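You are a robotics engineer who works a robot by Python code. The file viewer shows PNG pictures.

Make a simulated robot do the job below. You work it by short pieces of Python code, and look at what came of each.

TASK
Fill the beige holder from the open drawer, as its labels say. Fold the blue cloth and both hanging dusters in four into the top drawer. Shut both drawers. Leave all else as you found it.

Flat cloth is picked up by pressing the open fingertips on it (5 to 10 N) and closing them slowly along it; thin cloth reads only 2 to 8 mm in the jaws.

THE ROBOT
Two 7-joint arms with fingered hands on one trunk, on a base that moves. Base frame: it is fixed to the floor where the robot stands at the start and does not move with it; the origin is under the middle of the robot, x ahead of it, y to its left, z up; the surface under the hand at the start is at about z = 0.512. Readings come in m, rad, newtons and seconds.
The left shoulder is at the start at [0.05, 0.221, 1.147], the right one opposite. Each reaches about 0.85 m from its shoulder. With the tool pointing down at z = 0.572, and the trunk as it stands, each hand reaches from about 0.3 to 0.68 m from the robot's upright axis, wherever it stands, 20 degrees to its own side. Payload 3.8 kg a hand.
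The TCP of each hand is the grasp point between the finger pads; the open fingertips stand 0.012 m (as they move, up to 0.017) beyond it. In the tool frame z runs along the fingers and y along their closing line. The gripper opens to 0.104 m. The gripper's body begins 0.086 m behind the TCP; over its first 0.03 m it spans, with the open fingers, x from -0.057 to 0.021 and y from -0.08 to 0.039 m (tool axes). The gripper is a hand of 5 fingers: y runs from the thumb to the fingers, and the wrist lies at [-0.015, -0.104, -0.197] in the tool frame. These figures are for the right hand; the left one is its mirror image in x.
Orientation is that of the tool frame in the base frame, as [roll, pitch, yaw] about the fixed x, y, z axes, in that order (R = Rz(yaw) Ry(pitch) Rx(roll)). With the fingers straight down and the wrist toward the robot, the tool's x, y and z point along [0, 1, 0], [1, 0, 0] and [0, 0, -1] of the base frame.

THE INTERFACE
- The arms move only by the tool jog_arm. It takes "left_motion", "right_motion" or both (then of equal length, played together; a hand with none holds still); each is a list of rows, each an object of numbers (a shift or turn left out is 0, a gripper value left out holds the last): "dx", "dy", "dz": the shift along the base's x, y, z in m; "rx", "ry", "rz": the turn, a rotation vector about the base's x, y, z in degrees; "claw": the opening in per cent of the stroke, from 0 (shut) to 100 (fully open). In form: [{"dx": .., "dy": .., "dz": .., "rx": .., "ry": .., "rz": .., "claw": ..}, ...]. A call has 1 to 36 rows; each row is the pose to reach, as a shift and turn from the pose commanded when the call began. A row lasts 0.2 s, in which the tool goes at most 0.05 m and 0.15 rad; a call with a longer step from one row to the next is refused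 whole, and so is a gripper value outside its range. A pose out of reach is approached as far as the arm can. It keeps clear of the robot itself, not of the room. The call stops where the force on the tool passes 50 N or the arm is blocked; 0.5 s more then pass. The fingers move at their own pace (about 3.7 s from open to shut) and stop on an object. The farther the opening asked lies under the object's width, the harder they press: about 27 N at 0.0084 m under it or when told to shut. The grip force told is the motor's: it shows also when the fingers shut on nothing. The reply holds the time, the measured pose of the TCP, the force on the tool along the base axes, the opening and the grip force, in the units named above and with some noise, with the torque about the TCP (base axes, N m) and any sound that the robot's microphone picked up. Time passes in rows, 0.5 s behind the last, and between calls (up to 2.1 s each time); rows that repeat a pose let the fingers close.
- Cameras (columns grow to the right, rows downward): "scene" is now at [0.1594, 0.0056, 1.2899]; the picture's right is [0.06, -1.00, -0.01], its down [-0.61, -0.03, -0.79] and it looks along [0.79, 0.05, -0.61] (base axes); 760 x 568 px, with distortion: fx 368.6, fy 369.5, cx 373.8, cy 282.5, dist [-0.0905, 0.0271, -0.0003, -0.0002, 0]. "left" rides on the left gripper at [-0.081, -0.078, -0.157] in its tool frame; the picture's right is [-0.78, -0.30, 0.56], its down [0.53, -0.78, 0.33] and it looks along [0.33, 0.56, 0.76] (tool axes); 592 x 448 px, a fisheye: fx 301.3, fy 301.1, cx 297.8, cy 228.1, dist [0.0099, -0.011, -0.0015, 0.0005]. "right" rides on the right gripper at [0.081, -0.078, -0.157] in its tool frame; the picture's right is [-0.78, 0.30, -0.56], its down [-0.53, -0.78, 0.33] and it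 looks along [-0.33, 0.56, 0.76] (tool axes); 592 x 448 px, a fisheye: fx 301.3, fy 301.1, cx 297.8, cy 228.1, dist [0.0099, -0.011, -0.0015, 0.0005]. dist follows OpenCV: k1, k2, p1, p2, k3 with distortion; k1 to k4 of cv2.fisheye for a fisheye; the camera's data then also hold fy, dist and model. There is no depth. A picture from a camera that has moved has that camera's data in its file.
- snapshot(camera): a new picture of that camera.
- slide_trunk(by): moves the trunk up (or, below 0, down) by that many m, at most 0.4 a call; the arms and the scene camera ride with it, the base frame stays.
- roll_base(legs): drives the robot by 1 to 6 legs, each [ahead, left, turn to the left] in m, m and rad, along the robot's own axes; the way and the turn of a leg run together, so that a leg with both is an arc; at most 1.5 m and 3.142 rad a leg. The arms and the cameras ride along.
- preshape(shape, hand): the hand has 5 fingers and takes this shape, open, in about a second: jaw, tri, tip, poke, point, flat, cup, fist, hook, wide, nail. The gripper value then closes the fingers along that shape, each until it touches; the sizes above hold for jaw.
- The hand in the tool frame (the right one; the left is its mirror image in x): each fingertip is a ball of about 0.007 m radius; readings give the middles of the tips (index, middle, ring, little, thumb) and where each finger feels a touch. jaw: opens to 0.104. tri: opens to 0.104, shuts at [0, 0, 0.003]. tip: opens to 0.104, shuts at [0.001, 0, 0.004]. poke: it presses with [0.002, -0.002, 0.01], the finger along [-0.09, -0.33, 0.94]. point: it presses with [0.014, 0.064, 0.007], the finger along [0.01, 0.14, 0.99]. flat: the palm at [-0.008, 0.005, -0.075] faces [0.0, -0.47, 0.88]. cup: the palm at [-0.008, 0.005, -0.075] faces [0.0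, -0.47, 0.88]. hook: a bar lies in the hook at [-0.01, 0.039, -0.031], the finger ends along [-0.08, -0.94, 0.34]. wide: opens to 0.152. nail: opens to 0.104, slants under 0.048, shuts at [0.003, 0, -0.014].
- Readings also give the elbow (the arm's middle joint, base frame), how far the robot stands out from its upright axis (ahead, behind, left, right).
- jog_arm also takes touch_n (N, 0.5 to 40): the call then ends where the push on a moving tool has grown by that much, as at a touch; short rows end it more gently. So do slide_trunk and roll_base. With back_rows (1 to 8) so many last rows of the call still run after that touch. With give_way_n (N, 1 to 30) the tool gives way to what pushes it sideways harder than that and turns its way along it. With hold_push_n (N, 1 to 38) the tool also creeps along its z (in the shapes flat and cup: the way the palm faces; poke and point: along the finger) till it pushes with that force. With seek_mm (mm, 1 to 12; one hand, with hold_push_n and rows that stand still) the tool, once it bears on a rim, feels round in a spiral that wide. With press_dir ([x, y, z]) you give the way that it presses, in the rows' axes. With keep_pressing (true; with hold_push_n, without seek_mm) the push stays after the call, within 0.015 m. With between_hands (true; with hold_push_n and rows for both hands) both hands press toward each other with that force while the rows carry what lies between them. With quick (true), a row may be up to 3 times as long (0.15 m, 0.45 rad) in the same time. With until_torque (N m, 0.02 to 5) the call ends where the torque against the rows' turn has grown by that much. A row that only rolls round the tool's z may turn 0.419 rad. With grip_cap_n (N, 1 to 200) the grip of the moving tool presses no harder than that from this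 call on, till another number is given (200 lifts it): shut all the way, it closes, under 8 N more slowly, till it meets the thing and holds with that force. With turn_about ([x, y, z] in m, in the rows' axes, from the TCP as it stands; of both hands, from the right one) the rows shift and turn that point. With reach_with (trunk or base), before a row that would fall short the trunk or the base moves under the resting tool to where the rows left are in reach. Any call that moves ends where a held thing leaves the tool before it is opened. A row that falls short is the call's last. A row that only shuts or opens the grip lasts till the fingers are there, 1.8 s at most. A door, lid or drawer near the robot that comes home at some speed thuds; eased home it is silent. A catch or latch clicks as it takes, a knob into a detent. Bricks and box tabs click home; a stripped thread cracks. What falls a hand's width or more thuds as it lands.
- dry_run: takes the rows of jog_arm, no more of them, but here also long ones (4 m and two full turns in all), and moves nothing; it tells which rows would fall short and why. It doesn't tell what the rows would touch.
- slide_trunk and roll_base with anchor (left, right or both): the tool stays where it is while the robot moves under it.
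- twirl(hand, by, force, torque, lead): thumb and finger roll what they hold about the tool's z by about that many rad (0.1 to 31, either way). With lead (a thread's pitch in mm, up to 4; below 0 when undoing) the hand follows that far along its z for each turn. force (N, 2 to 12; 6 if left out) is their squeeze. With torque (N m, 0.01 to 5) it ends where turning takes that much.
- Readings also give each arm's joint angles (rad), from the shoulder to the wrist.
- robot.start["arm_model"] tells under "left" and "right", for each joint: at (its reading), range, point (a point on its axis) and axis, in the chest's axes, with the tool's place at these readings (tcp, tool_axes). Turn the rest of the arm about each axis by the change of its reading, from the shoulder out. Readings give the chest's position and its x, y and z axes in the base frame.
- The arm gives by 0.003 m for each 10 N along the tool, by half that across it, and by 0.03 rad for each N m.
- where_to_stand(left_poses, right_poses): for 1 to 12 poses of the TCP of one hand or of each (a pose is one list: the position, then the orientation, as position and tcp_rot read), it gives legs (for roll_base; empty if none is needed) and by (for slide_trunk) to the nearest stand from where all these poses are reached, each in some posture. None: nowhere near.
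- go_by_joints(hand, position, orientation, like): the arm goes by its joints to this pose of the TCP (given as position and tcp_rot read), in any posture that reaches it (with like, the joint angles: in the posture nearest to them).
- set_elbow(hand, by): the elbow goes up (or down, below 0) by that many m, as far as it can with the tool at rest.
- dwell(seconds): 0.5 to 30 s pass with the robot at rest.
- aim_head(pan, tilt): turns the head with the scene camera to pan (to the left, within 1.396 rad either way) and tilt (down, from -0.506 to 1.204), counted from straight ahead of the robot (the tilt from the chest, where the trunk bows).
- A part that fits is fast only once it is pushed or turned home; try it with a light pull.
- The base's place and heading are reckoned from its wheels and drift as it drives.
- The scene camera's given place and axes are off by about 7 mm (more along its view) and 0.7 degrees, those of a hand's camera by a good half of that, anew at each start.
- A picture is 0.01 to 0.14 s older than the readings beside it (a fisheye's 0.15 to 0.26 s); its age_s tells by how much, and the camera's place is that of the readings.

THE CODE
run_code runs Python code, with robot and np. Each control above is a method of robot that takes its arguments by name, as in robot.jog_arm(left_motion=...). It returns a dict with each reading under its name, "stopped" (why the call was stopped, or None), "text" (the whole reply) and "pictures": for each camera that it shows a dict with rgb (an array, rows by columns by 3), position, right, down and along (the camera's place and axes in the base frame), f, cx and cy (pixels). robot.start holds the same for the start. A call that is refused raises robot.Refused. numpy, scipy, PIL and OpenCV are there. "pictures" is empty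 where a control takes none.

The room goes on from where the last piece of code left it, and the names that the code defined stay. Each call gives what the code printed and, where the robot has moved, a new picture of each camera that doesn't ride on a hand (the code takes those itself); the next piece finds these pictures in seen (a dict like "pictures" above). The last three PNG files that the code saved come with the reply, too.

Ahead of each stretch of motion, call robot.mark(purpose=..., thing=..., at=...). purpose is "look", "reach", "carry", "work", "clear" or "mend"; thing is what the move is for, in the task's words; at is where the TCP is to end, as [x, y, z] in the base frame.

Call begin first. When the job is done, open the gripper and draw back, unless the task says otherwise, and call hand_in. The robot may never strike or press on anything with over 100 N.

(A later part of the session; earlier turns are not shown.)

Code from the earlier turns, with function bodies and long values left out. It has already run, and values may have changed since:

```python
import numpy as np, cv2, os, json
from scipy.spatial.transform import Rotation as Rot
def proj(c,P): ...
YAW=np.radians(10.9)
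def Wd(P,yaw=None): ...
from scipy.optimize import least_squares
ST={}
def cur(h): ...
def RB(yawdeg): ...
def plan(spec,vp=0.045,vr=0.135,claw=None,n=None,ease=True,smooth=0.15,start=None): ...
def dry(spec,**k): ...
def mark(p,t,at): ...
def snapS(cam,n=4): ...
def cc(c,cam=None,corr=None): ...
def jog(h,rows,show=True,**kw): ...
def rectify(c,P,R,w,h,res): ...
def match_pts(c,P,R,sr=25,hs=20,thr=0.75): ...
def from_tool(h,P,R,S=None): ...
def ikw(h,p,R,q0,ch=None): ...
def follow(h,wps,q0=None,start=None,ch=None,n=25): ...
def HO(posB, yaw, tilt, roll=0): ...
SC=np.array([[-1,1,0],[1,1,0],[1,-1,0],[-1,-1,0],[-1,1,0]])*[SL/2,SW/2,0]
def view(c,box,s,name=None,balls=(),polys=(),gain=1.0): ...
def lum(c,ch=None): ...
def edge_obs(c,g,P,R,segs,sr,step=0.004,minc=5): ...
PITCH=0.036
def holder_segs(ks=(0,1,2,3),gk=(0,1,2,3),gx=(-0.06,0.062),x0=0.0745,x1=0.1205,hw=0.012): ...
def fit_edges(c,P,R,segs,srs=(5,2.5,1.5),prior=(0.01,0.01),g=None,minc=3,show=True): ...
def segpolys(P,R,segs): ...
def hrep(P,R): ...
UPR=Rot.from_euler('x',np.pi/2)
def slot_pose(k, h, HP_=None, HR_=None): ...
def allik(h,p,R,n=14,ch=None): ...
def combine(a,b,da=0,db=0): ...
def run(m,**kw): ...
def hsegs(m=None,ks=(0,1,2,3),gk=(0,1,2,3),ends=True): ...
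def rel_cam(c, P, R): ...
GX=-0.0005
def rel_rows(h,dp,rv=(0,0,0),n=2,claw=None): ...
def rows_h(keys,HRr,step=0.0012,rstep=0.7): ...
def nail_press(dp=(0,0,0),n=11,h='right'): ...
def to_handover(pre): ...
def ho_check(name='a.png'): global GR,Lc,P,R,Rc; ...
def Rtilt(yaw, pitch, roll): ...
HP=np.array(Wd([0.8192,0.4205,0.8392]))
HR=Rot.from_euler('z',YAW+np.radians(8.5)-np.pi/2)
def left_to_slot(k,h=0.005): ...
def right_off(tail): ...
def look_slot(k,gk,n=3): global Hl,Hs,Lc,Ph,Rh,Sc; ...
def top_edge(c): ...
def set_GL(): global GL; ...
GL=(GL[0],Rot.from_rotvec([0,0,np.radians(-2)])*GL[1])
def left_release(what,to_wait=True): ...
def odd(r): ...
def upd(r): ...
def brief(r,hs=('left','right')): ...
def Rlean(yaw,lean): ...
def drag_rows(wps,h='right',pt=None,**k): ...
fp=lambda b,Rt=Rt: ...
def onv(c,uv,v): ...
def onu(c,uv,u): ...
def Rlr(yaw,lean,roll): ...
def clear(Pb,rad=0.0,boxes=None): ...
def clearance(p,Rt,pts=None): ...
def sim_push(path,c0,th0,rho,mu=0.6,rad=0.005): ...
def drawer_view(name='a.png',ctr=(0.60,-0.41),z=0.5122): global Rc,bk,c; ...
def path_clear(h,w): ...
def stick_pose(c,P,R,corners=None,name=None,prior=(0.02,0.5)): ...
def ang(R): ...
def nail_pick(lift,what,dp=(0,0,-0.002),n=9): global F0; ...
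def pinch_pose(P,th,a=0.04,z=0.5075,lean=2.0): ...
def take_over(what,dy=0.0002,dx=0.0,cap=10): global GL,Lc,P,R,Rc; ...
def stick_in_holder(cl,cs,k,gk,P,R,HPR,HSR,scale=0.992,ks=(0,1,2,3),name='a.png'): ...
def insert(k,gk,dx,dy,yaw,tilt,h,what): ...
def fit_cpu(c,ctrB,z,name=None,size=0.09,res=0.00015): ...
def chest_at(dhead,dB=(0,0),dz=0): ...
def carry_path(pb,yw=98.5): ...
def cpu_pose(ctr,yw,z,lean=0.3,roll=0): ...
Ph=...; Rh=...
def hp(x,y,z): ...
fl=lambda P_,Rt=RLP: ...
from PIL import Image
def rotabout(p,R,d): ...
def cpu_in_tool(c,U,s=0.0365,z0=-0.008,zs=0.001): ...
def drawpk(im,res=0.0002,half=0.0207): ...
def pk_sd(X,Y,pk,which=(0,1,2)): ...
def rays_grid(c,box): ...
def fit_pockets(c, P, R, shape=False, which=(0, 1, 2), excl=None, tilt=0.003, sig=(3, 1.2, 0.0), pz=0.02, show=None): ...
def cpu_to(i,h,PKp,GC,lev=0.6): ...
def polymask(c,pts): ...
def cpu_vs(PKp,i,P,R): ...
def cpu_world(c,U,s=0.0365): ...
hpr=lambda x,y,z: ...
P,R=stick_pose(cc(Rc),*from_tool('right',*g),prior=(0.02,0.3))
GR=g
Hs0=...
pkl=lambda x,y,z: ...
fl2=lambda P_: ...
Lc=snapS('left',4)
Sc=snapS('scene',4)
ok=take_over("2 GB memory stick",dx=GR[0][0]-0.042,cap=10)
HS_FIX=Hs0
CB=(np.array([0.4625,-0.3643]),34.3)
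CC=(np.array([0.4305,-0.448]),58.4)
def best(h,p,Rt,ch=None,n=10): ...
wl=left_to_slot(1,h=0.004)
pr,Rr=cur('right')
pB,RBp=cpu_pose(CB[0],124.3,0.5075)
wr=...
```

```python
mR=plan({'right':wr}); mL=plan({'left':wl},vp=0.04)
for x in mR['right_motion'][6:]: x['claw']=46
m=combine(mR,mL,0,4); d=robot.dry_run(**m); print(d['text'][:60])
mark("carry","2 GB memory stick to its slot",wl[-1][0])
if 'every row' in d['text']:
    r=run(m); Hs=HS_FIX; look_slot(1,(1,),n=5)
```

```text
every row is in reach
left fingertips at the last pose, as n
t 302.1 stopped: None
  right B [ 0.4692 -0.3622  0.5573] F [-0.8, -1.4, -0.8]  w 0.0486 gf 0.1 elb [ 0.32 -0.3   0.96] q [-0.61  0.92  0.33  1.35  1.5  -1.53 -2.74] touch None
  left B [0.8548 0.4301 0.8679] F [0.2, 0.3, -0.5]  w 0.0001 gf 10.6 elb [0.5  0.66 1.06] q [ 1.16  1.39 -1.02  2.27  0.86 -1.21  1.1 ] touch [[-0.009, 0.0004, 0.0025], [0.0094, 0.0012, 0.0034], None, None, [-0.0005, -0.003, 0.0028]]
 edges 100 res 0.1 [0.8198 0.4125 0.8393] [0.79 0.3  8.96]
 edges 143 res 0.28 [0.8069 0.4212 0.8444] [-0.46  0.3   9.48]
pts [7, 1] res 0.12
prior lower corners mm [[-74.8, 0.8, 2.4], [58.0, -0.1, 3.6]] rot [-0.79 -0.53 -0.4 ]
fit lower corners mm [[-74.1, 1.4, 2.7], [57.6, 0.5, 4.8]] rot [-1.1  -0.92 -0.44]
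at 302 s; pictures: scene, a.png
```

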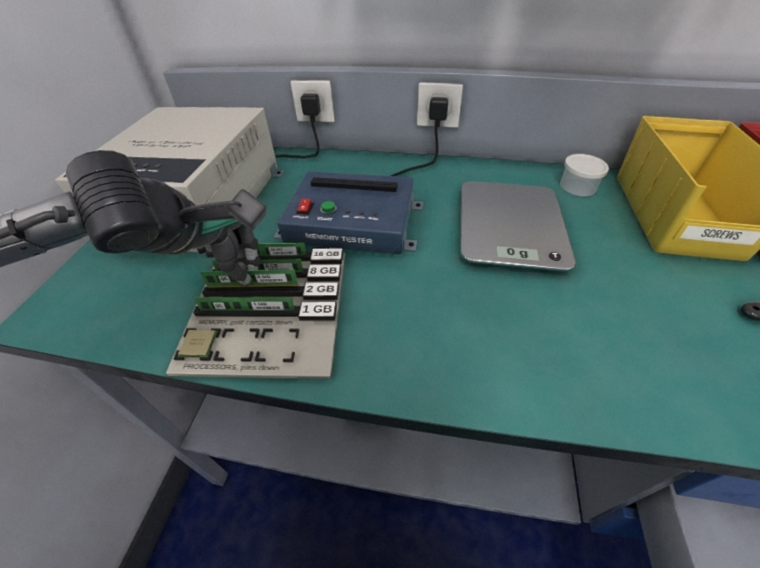

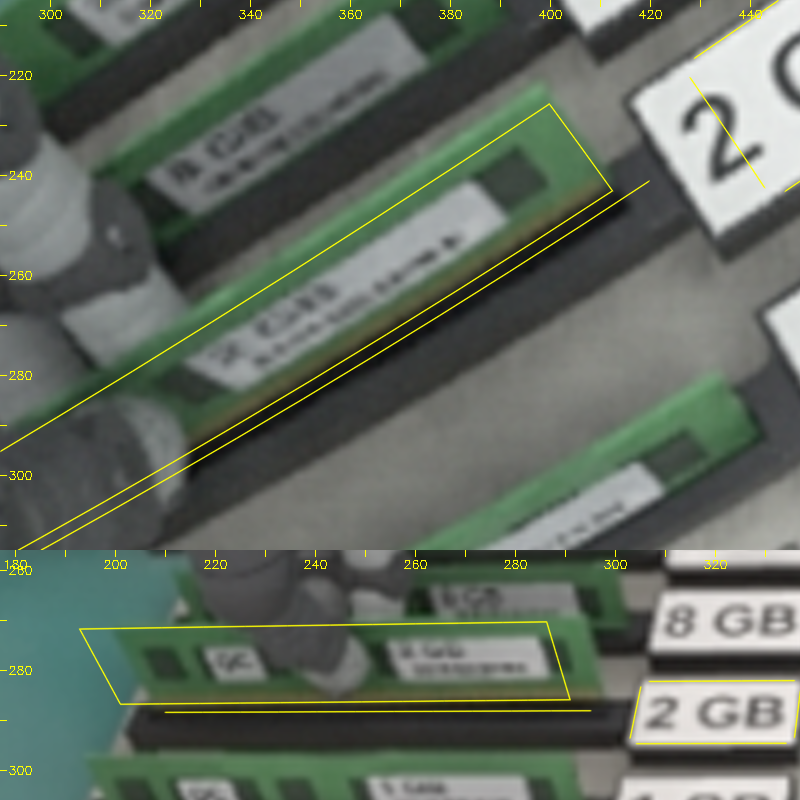

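```python
Hl=fit_edges(cc(Lc),HP,Rot.from_euler('z',YAW)*Rot.from_euler('xyz',np.radians([0.75,0.2,8.45-90])),hsegs(gk=(1,)),srs=(8,4,2),prior=(0.01,(0.002,0.002,0.01))); hrep(*Hl)
Hs1=fit_edges(cc(Sc),*HS_FIX,hsegs(gk=(1,)),srs=(2.5,1.5),prior=(0.003,(0.0005,0.0005,0.001)),minc=2); hrep(*Hs1)
HS_FIX=Hs1; look_slot(1,(1,),n=5)
```

```text
edges 134 res 0.07 [0.819  0.4214 0.8378] [ 0.87 -0.49  8.6 ]
 edges 143 res 0.29 [0.8068 0.4212 0.8445] [-0.46  0.31  9.47]
 edges 132 res 0.1 [0.8191 0.4214 0.8365] [ 1.01 -1.03  8.59]
 edges 143 res 0.29 [0.8068 0.4212 0.8445] [-0.46  0.31  9.47]
pts [5, 17] res 0.17
prior lower corners mm [[-65.9, -0.3, 6.6], [66.8, -0.4, 4.7]] rot [-1.01  0.8  -0.04]
fit lower corners mm [[-65.2, 1.1, 0.6], [66.5, 1.4, 3.1]] rot [-2.01 -1.1   0.12]
at 302 s; pictures: a.png
```

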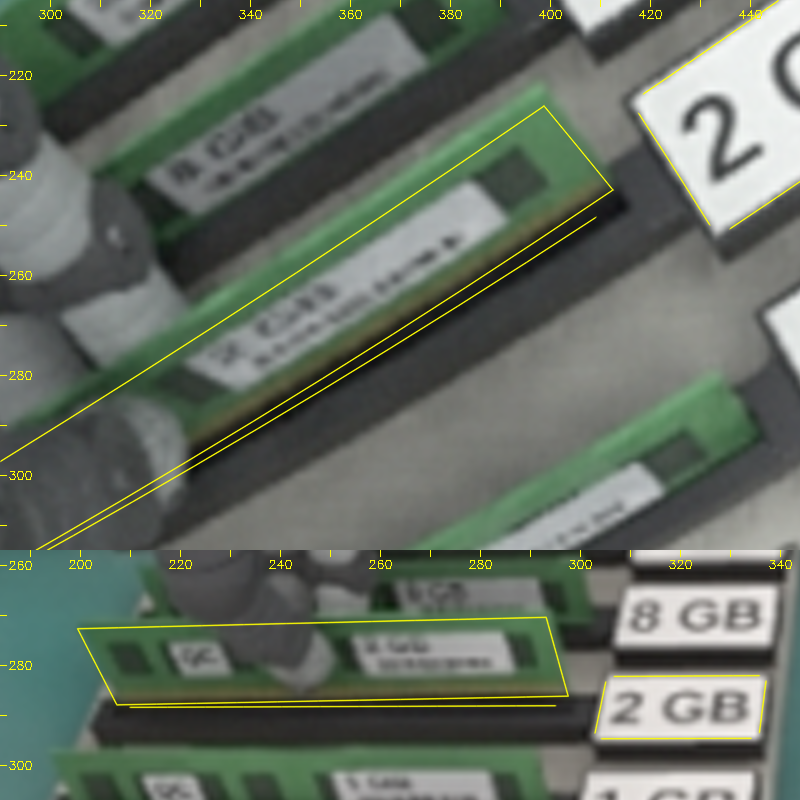

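```python
R_nom=Rot.from_euler('z',YAW)*Rot.from_euler('xyz',np.radians([0.75,0.15,8.45-90]))
def look2(k,gk=(),scale=0.992):
    global Hl,Hs,Ph,Rh
    Hl=fit_edges(cc(Lc),Hl[0],R_nom,hsegs(gk=gk),srs=(4,2,1.5),prior=(0.01,(0.0002,0.0002,0.01))); hrep(*Hl)
    Hs=fit_edges(cc(Sc),*Hs0,hsegs(gk=()),srs=(1.5,),prior=(0.0004,(0.0003,0.0003,0.0003)),minc=2); hrep(*Hs)
    a,b=rel_cam(cc(Lc),*Hl),rel_cam(cc(Sc),*Hs); P,R=from_tool('left',*GL); Ph,Rh=Hl[1].inv().apply(P-Hl[0]),Hl[1].inv()*R; P0,R0=Ph,Rh
    for sr in (30,14,8):
        obs=[(c,)+match_pts(c,Ph,Rh,sr,thr=0.6) for c in (a,b)]; obs=[o for o in obs if len(o[1])]
        def f(x):
            Rn=Rot.from_rotvec(x[3:6])*R0
            return np.concatenate([(proj(c,P0+x[:3]+Rn.apply(X*scale))-U).ravel() for c,X,U in obs]+[0.3*x[:3]/0.006,0.3*x[3:6]/np.array([0.03,0.01,0.03])])
        s=least_squares(f,np.zeros(6),loss='soft_l1',f_scale=0.3,x_scale=[.001]*3+[.01]*3); Ph=P0+s.x[:3]; Rh=Rot.from_rotvec(s.x[3:6])*R0
    print('pts',[len(o[1]) for o in obs],'res',np.median(np.abs(s.fun)).round(2))
    for nm,(p_,r_,z) in [('prior',(P0,R0,1)),('fit',(Ph,Rh,scale))]:
        E=p_+r_.apply(np.array([[-0.0664,-0.015,-0.0008],[0.0664,-0.015,-0.0008]])*z)-[GX,k*PITCH,0]
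        print(nm,'lower corners mm',(E*1e3).round(1).tolist(),'rot',np.degrees((r_*UPR.inv()).as_rotvec()).round(2))
    o=[Ph+Rh.apply(SC*scale*0.996)]+segpolys(np.zeros(3),Rot.identity(),hsegs(gk=(k,)))
    view(a,(200,100,560,380),3.5,'a.png',polys=o,gain=1.4); u=proj(b,Ph).astype(int); view(b,(u[0]-64,u[1]-35,u[0]+96,u[1]+40),8,'b.png',polys=o,gain=1.4)
look2(1)
```

```text
edges 112 res 0.09 [0.819  0.4214 0.8391] [0.75 0.15 8.56]
 edges 112 res 0.28 [0.8067 0.4212 0.8444] [-0.46  0.3   9.48]
pts [7, 18] res 0.25
prior lower corners mm [[-66.0, -0.3, 2.8], [66.8, -0.3, 3.6]] rot [-0.75 -0.38  0.  ]
fit lower corners mm [[-65.1, 1.7, 0.5], [66.6, 0.3, 4.4]] rot [-1.53 -1.68 -0.65]
at 302 s; pictures: a.png, b.png
```

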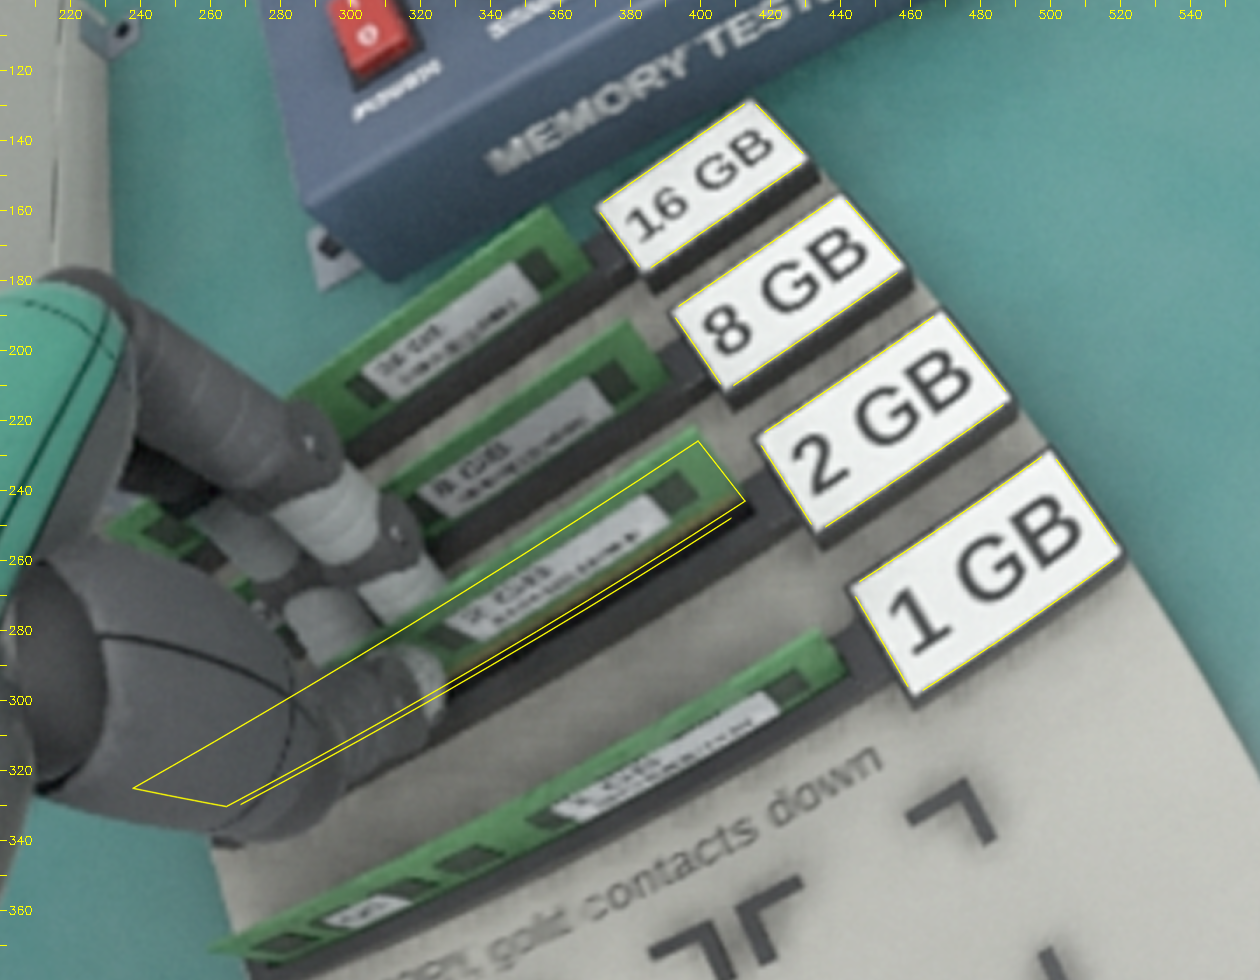

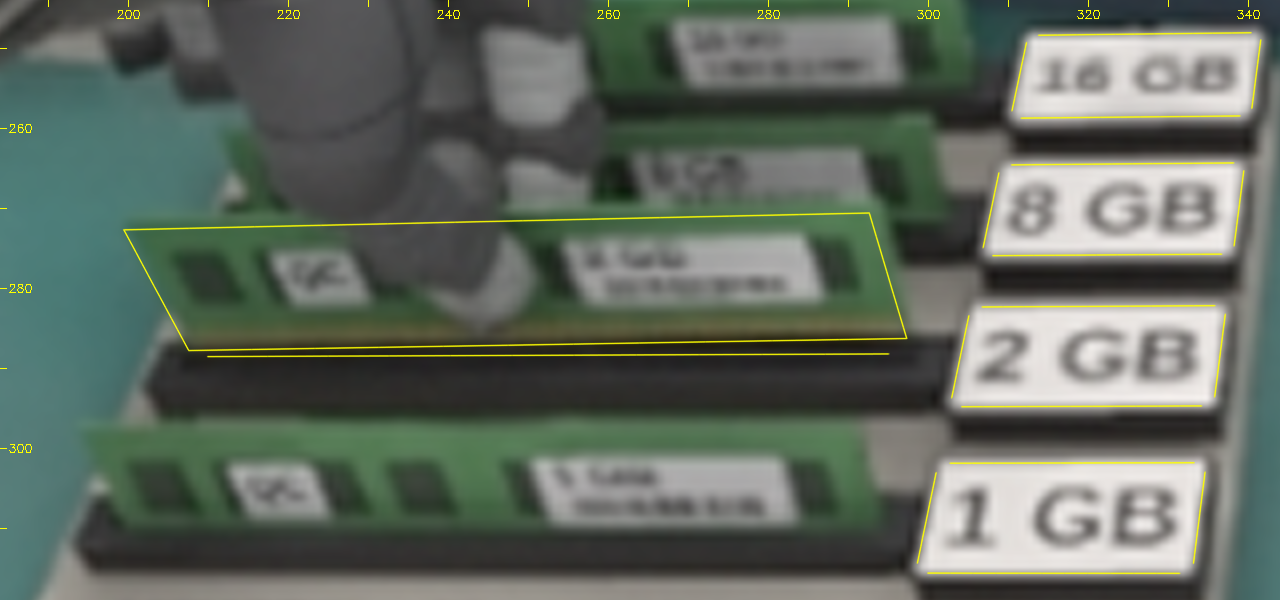

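```python
z0=ST['left_position'][2]; mark("work","2 GB memory stick into its slot",np.array(ST['left_position'])-[0,0,0.014])
dx,dy,yaw,tilt,h=-0.0006,-0.0013,0.15,0.7,0.003
rows=rows_h([(dx,dy,-h+0.002,0,0.8+tilt,yaw),(dx,dy,-h-0.0025,0,0.8+tilt,yaw),(dx,dy,-h-0.0055,0,tilt,yaw),(dx,dy,-h-0.014,0,tilt,yaw)],HR,step=0.0014)
r=jog('left',rows,touch_n=3); print(len(rows),'sank',z0-r['left_position'][2],r['left_torque'])
Lc=snapS('left',4); Sc=snapS('scene',5); look2(1)
```

```text
!! stopped in row 10 (left hand): the force on the tool changed by as much as was asked; the commanded pose now lies on the row's line, as far along as the tool got
t 304.7 stopped: stopped in row 10 (left hand): the force on the tool changed by as much as was asked; the 
  left B [0.8531 0.4301 0.8623] F [-0.4, -0.1, 1.3]  w 0.0004 gf 9.4 elb [0.51 0.66 1.06] q [ 1.14  1.38 -1.03  2.28  0.83 -1.22  1.1 ] touch [[-0.0089, 0.0018, 0.0028], [0.0085, 0.0001, 0.0043], None, None, [0.0, -0.0035, 0.0034]]
17 sank 0.005600000000000049 [0.07, -0.02, 0.02]
 edges 112 res 0.1 [0.8187 0.4216 0.8393] [0.75 0.15 8.55]
 edges 112 res 0.26 [0.8066 0.4212 0.8444] [-0.46  0.3   9.48]
pts [9, 18] res 0.21
prior lower corners mm [[-66.5, -1.8, -1.8], [66.3, -1.7, -3.4]] rot [-0.84  0.66  0.06]
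fit lower corners mm [[-65.8, 2.3, -3.3], [65.7, -4.1, -2.4]] rot [-2.95 -0.33 -2.77]
at 305 s; pictures: scene, a.png, b.png
```

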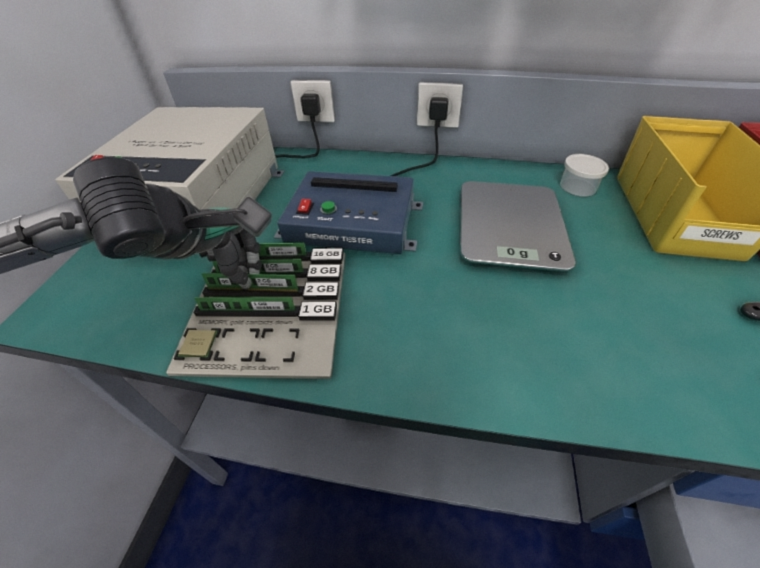

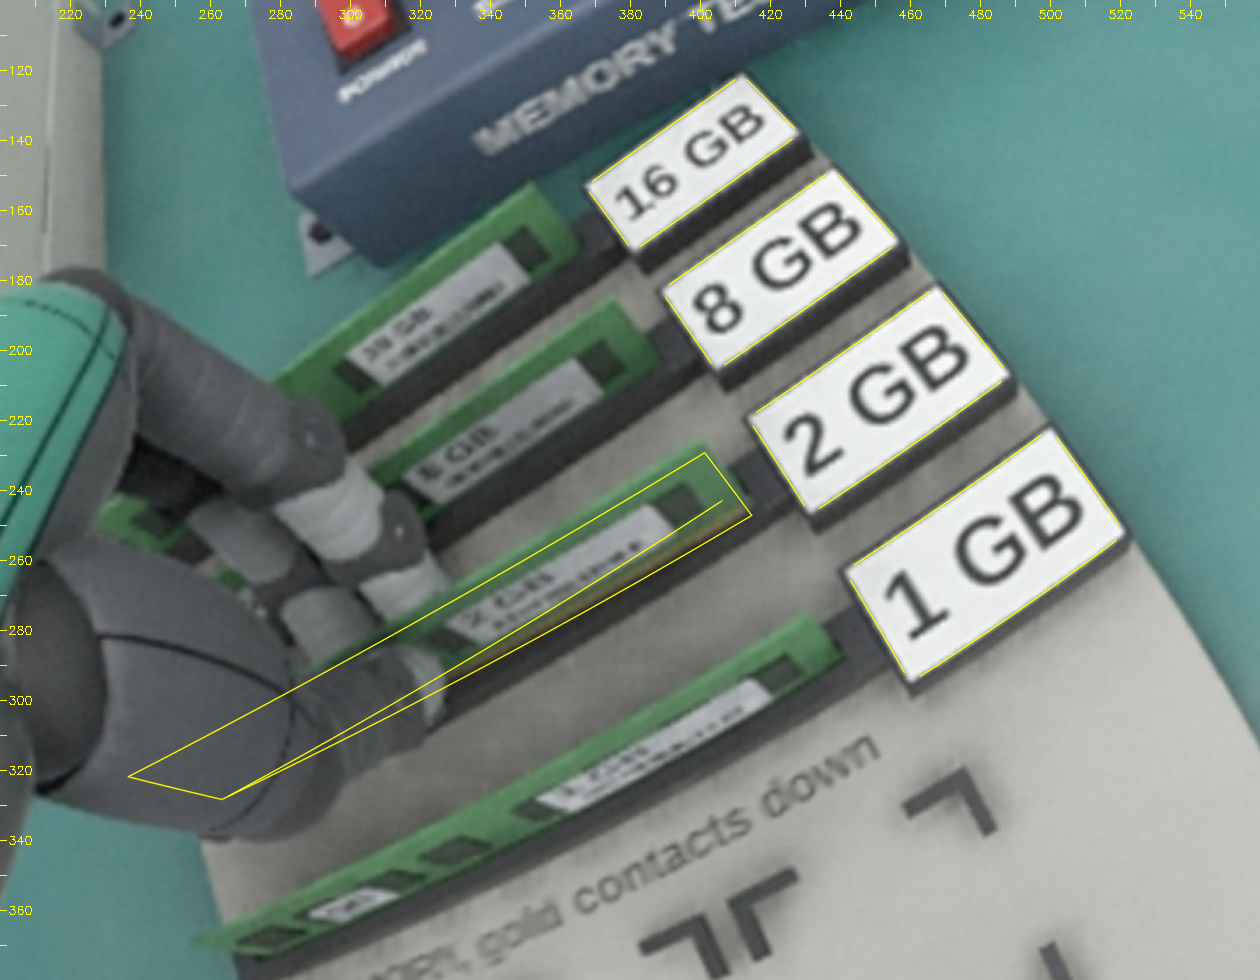

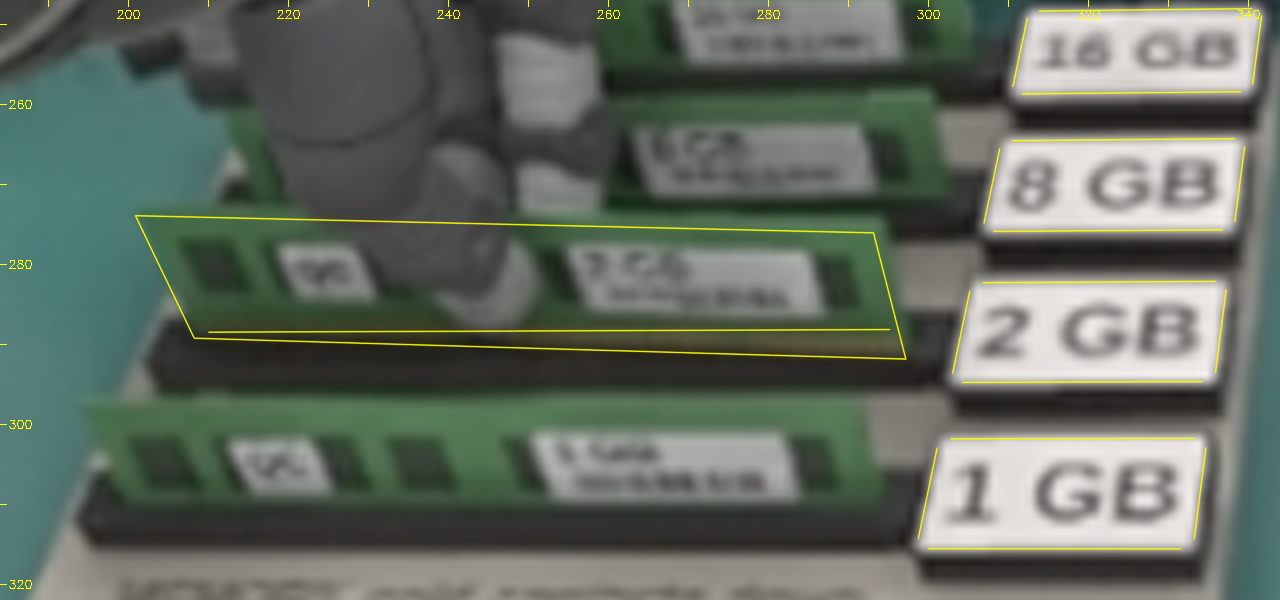

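```python
mark("mend","2 GB memory stick on the slot's rim",np.array(ST['left_position'])+[0,0,0.005])
r=jog('left',rows_h([(0,0.0010,0.005,0,-0.8,0)],HR,step=0.003))
Lc=snapS('left',6); Sc=snapS('scene',8); look2(1); print(r['left_fingertips'])
```

```text
t 305.4 stopped: None
  left B [0.8544 0.4301 0.8669] F [-0.1, 0.1, -0.5]  w 0.0003 gf 10.4 elb [0.5  0.66 1.06] q [ 1.15  1.38 -1.02  2.27  0.85 -1.22  1.1 ] touch [[-0.0085, 0.0008, 0.0033], [0.0089, 0.0002, 0.0036], None, None, [-0.0003, -0.003, 0.0029]]
 edges 112 res 0.1 [0.819  0.4217 0.8402] [0.75 0.15 8.6 ]
 edges 112 res 0.25 [0.8067 0.4212 0.8444] [-0.46  0.3   9.48]
pts [10, 19] res 0.19
prior lower corners mm [[-65.9, -0.7, 1.1], [66.9, -0.6, 1.2]] rot [-0.8  -0.03  0.02]
fit lower corners mm [[-64.1, 3.2, -2.7], [67.2, -3.3, 5.2]] rot [-3.1  -3.34 -2.94]
[[-0.0091, 0.0045, 0.0045], [0.0092, 0.006, 0.0035], [0.025, -0.0048, -0.0662], [0.0373, -0.0051, -0.0707], [0.0005, -0.0076, 0.0031]]
at 305 s; pictures: scene, a.png, b.png
```

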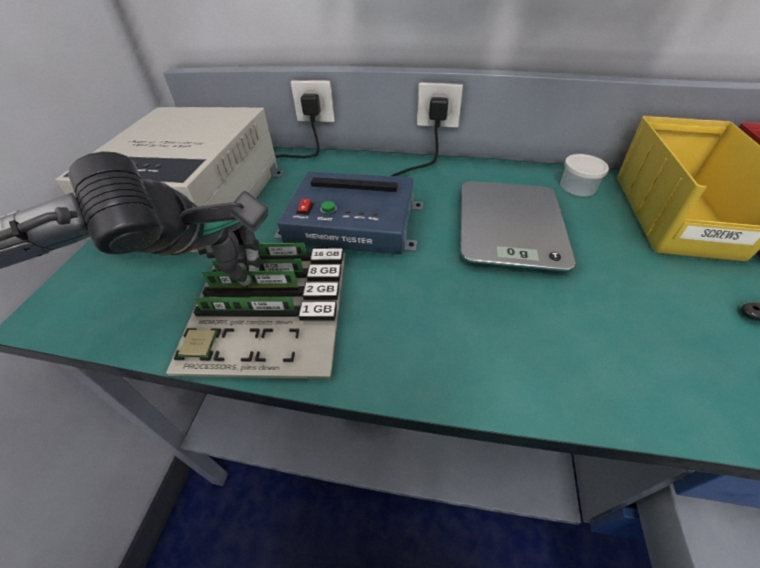

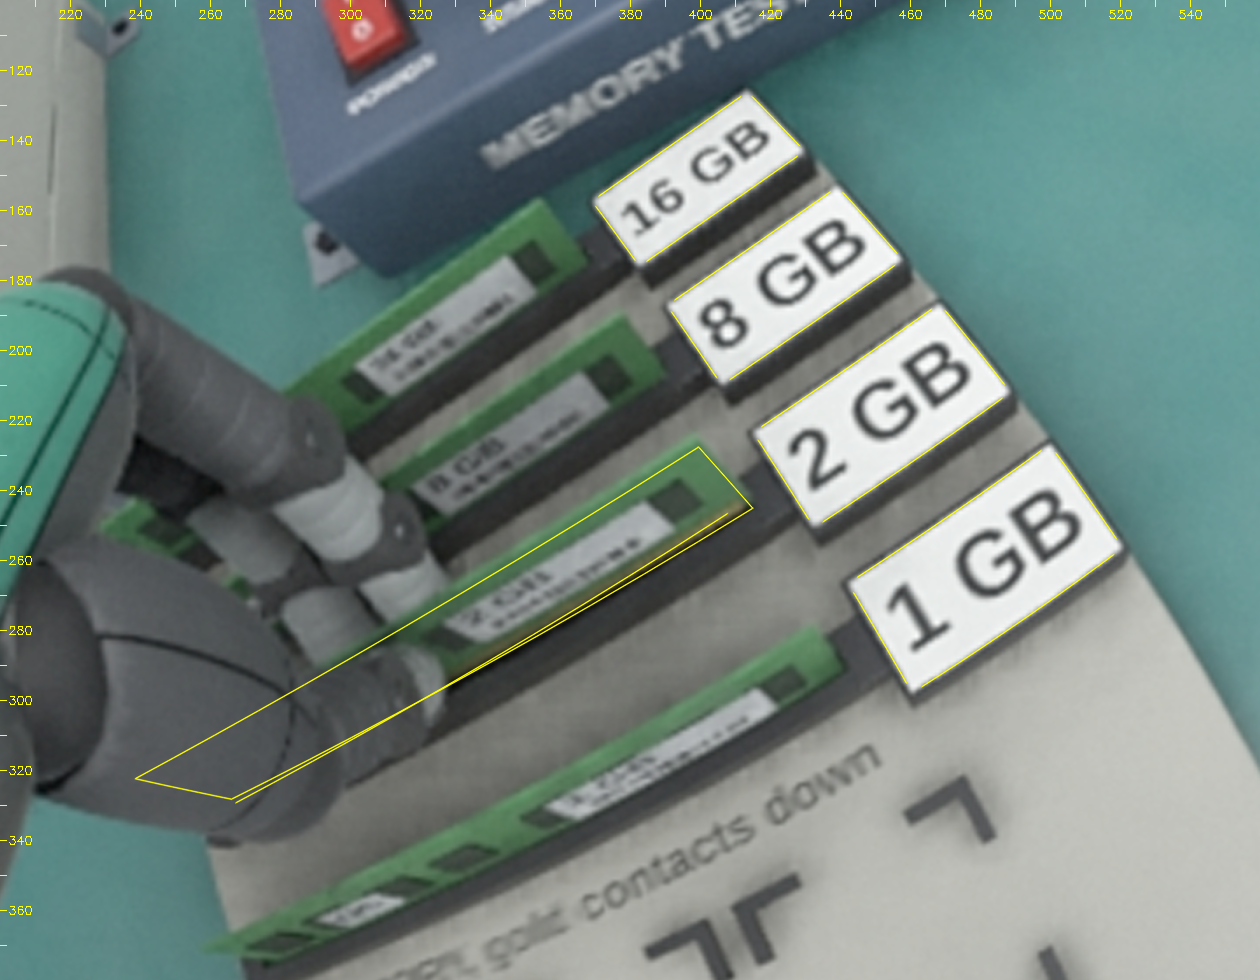

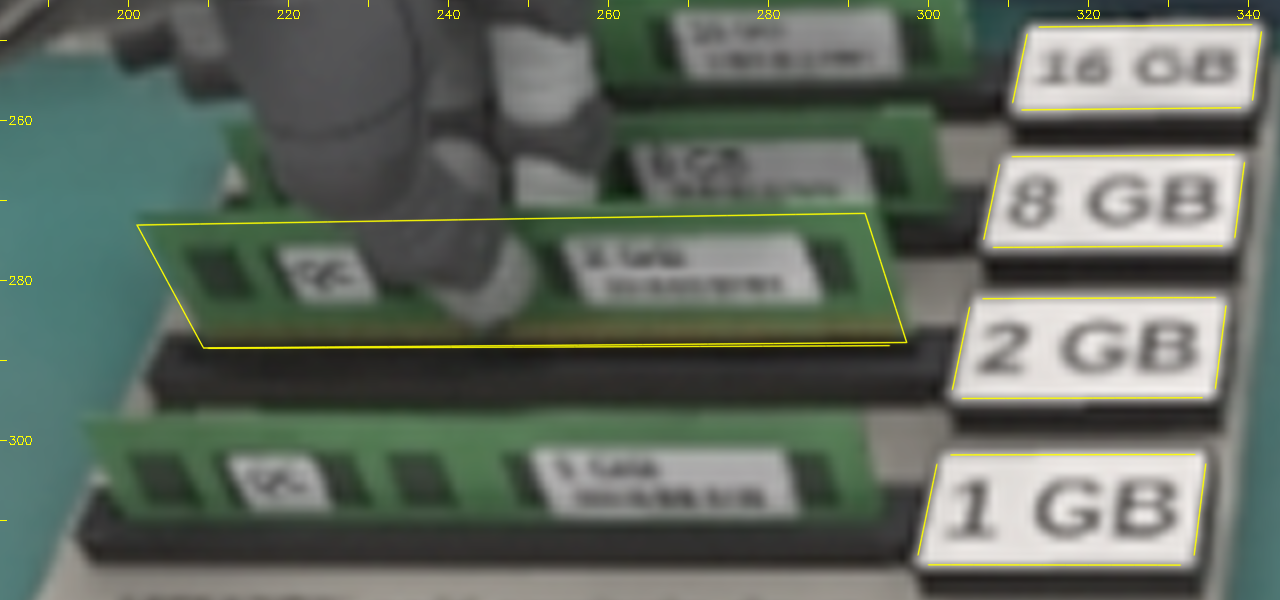

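```python
def slotview(k,name='a.png',g=1.8):
    ims=[]
    for c_,H_ in ((Lc,Hl),(Sc,Hs)):
        im=rectify(cc(c_),H_[0]+H_[1].apply([0.005,k*PITCH+0.006,0]),H_[1],0.16,0.04,0.0001)
        im=np.clip(255*(im/255.)**(1/g),0,255).astype(np.uint8); im=np.ascontiguousarray(im)
        for yy in range(-8,9,2):
            Y=int(round(199.5-(yy-6)*10))
            for X in (0,760,1570): cv2.line(im,(X,Y),(X+(30 if yy==0 else 12),Y),(255,255,0),1)
        for xx in (-0.0669,0.0659): X=int(799.5+(xx-0.005)*1e4); cv2.line(im,(X,340),(X,400),(255,255,0),1)
        ims.append(im)
    Image.fromarray(np.vstack(ims)).save(name)
slotview(1)
```

```text
at 305 s; pictures: a.png
```

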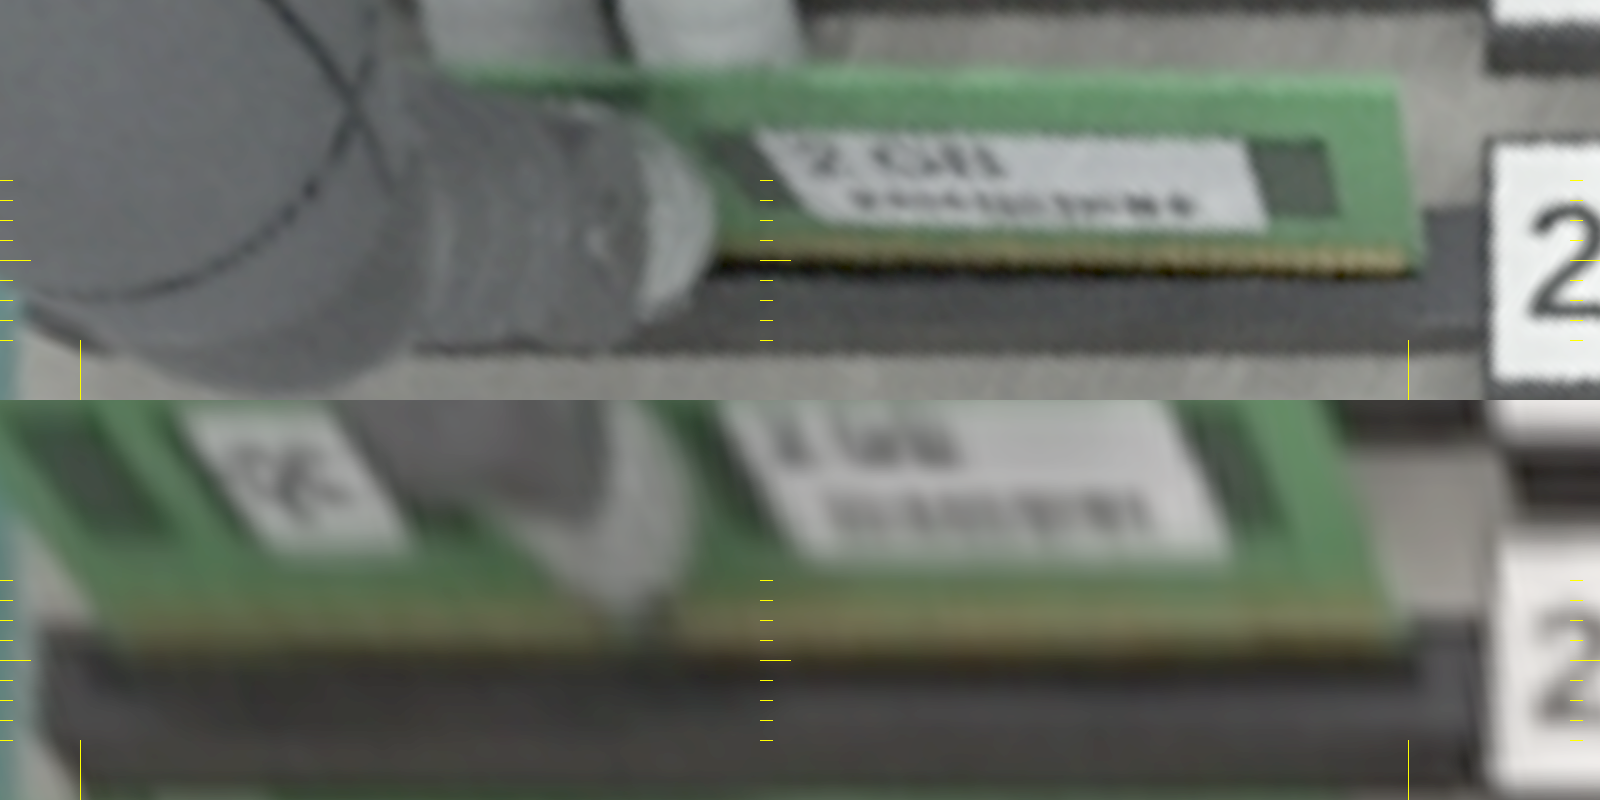

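```python
r=jog('left',rows_h([(0,0,0.0006,0,2.0,0.5),(0.0002,-0.0001,0.0006,0,4.0,2.4)],HR,step=0.003,rstep=2.0))
Lc=snapS('left',6); Sc=snapS('scene',8); look2(1); slotview(1)
```

```text
t 307.4 stopped: None
  left B [0.8535 0.4303 0.8674] F [-0.2, 0.2, -0.4]  w 0.0003 gf 10.3 elb [0.52 0.66 1.05] q [ 1.16  1.33 -1.03  2.28  0.79 -1.34  1.12] touch [[-0.0089, 0.0003, 0.0029], [0.0081, 0.0012, 0.0039], None, None, [0.0002, -0.0034, 0.0021]]
 edges 112 res 0.1 [0.8177 0.4223 0.839 ] [0.75 0.15 8.57]
 edges 112 res 0.26 [0.8066 0.4212 0.8444] [-0.46  0.3   9.48]
pts [7, 18] res 0.2
prior lower corners mm [[-67.0, -2.8, 7.3], [65.4, 2.4, -1.8]] rot [-0.62  3.94  2.25]
fit lower corners mm [[-66.5, 0.2, 3.2], [65.2, 0.5, 0.3]] rot [-1.93  1.26  0.13]
at 307 s; pictures: scene, b.png, a.png
```

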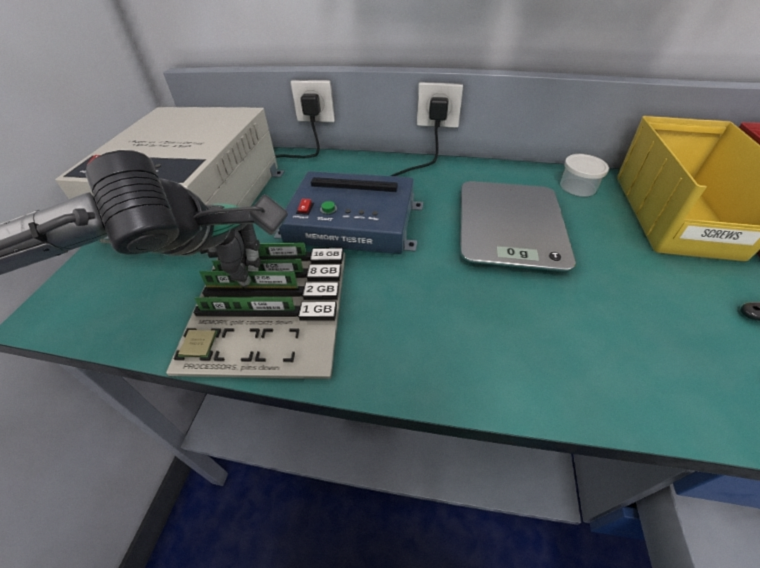

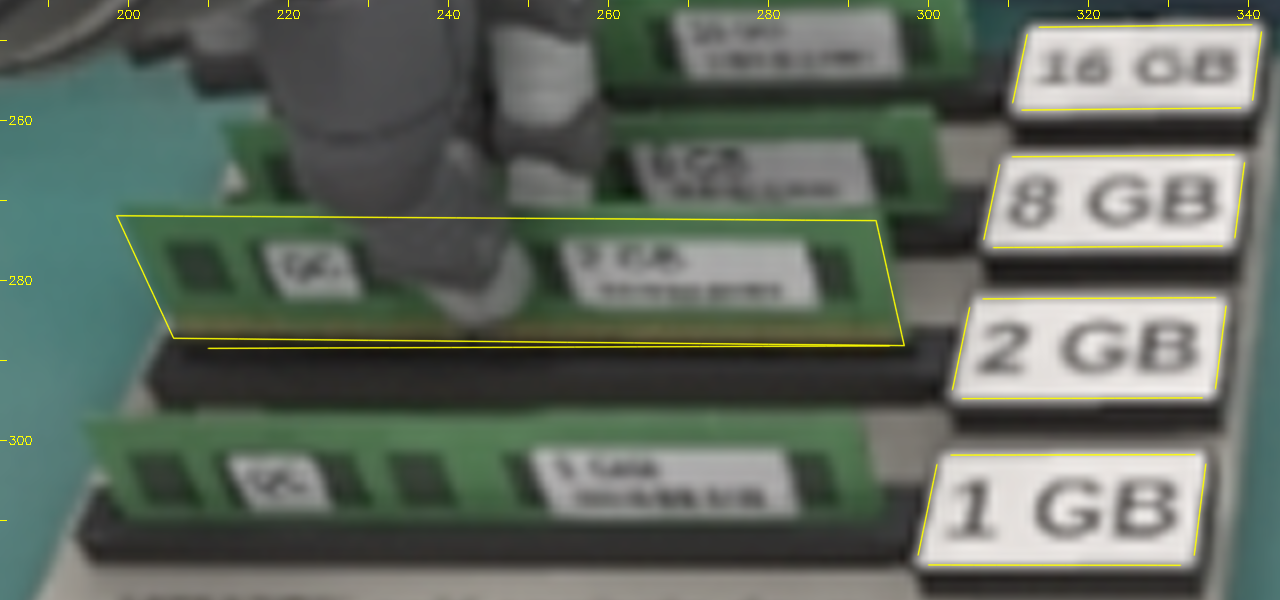

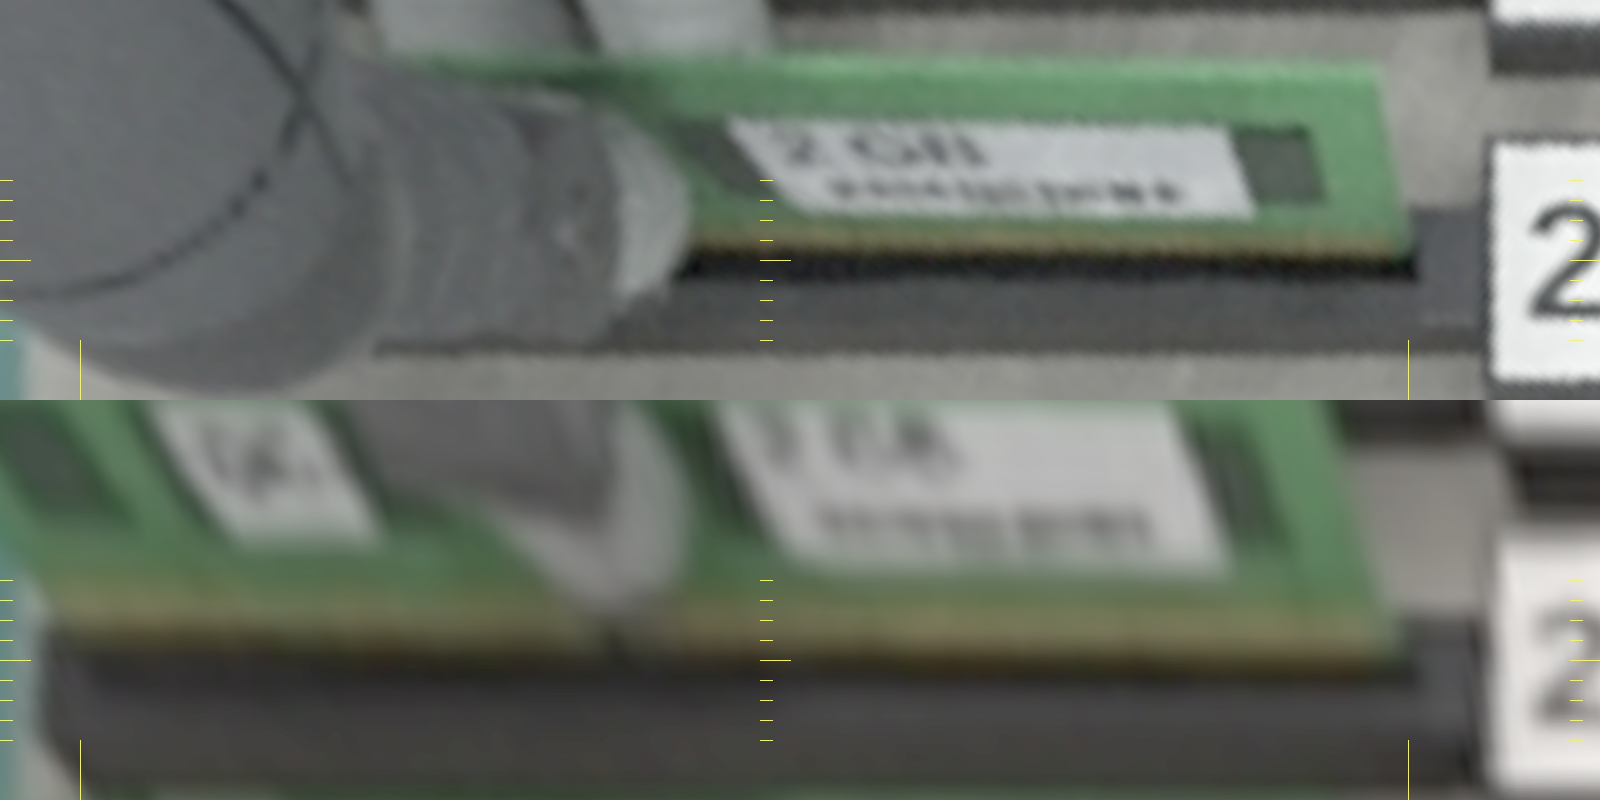

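```python
z0=ST['left_position'][2]; mark("work","2 GB memory stick into its slot",np.array(ST['left_position'])-[0,0,0.013])
rows=rows_h([(-0.0005,-0.0009,0,0,0,0),(-0.0005,-0.0009,-0.0022,0,0,0),(-0.0009,-0.0009,-0.006,0,-1.0,0),(-0.0009,-0.0009,-0.0145,0,-1.0,0)],HR,step=0.0012)
r=jog('left',rows,touch_n=2); print(len(rows),'sank',z0-r['left_position'][2],r['left_torque'])
Lc=snapS('left',6); Sc=snapS('scene',8); look2(1); slotview(1)
```

```text
t 310.6 stopped: None
  left B [0.8531 0.4309 0.8531] F [0.1, 0.2, 1.4]  w 0.0008 gf 10.1 elb [0.51 0.66 1.05] q [ 1.13  1.34 -1.04  2.28  0.76 -1.29  1.14] touch [[-0.0084, 0.0015, 0.0032], [0.0093, 0.001, 0.003], None, None, [0.0003, -0.0027, 0.0025]]
15 sank 0.01429999999999998 [-0.02, 0.03, 0.0]
 edges 112 res 0.09 [0.8191 0.4219 0.8383] [0.75 0.15 8.54]
 edges 112 res 0.29 [0.8067 0.4211 0.8444] [-0.46  0.3   9.48]
pts [7, 14] res 0.28
prior lower corners mm [[-67.8, -4.6, -7.5], [64.7, 0.7, -14.3]] rot [-0.51  2.96  2.28]
fit lower corners mm [[-67.0, 0.7, -12.1], [64.7, 0.1, -12.3]] rot [-0.64  0.12 -0.29]
at 311 s; pictures: scene, b.png, a.png
```

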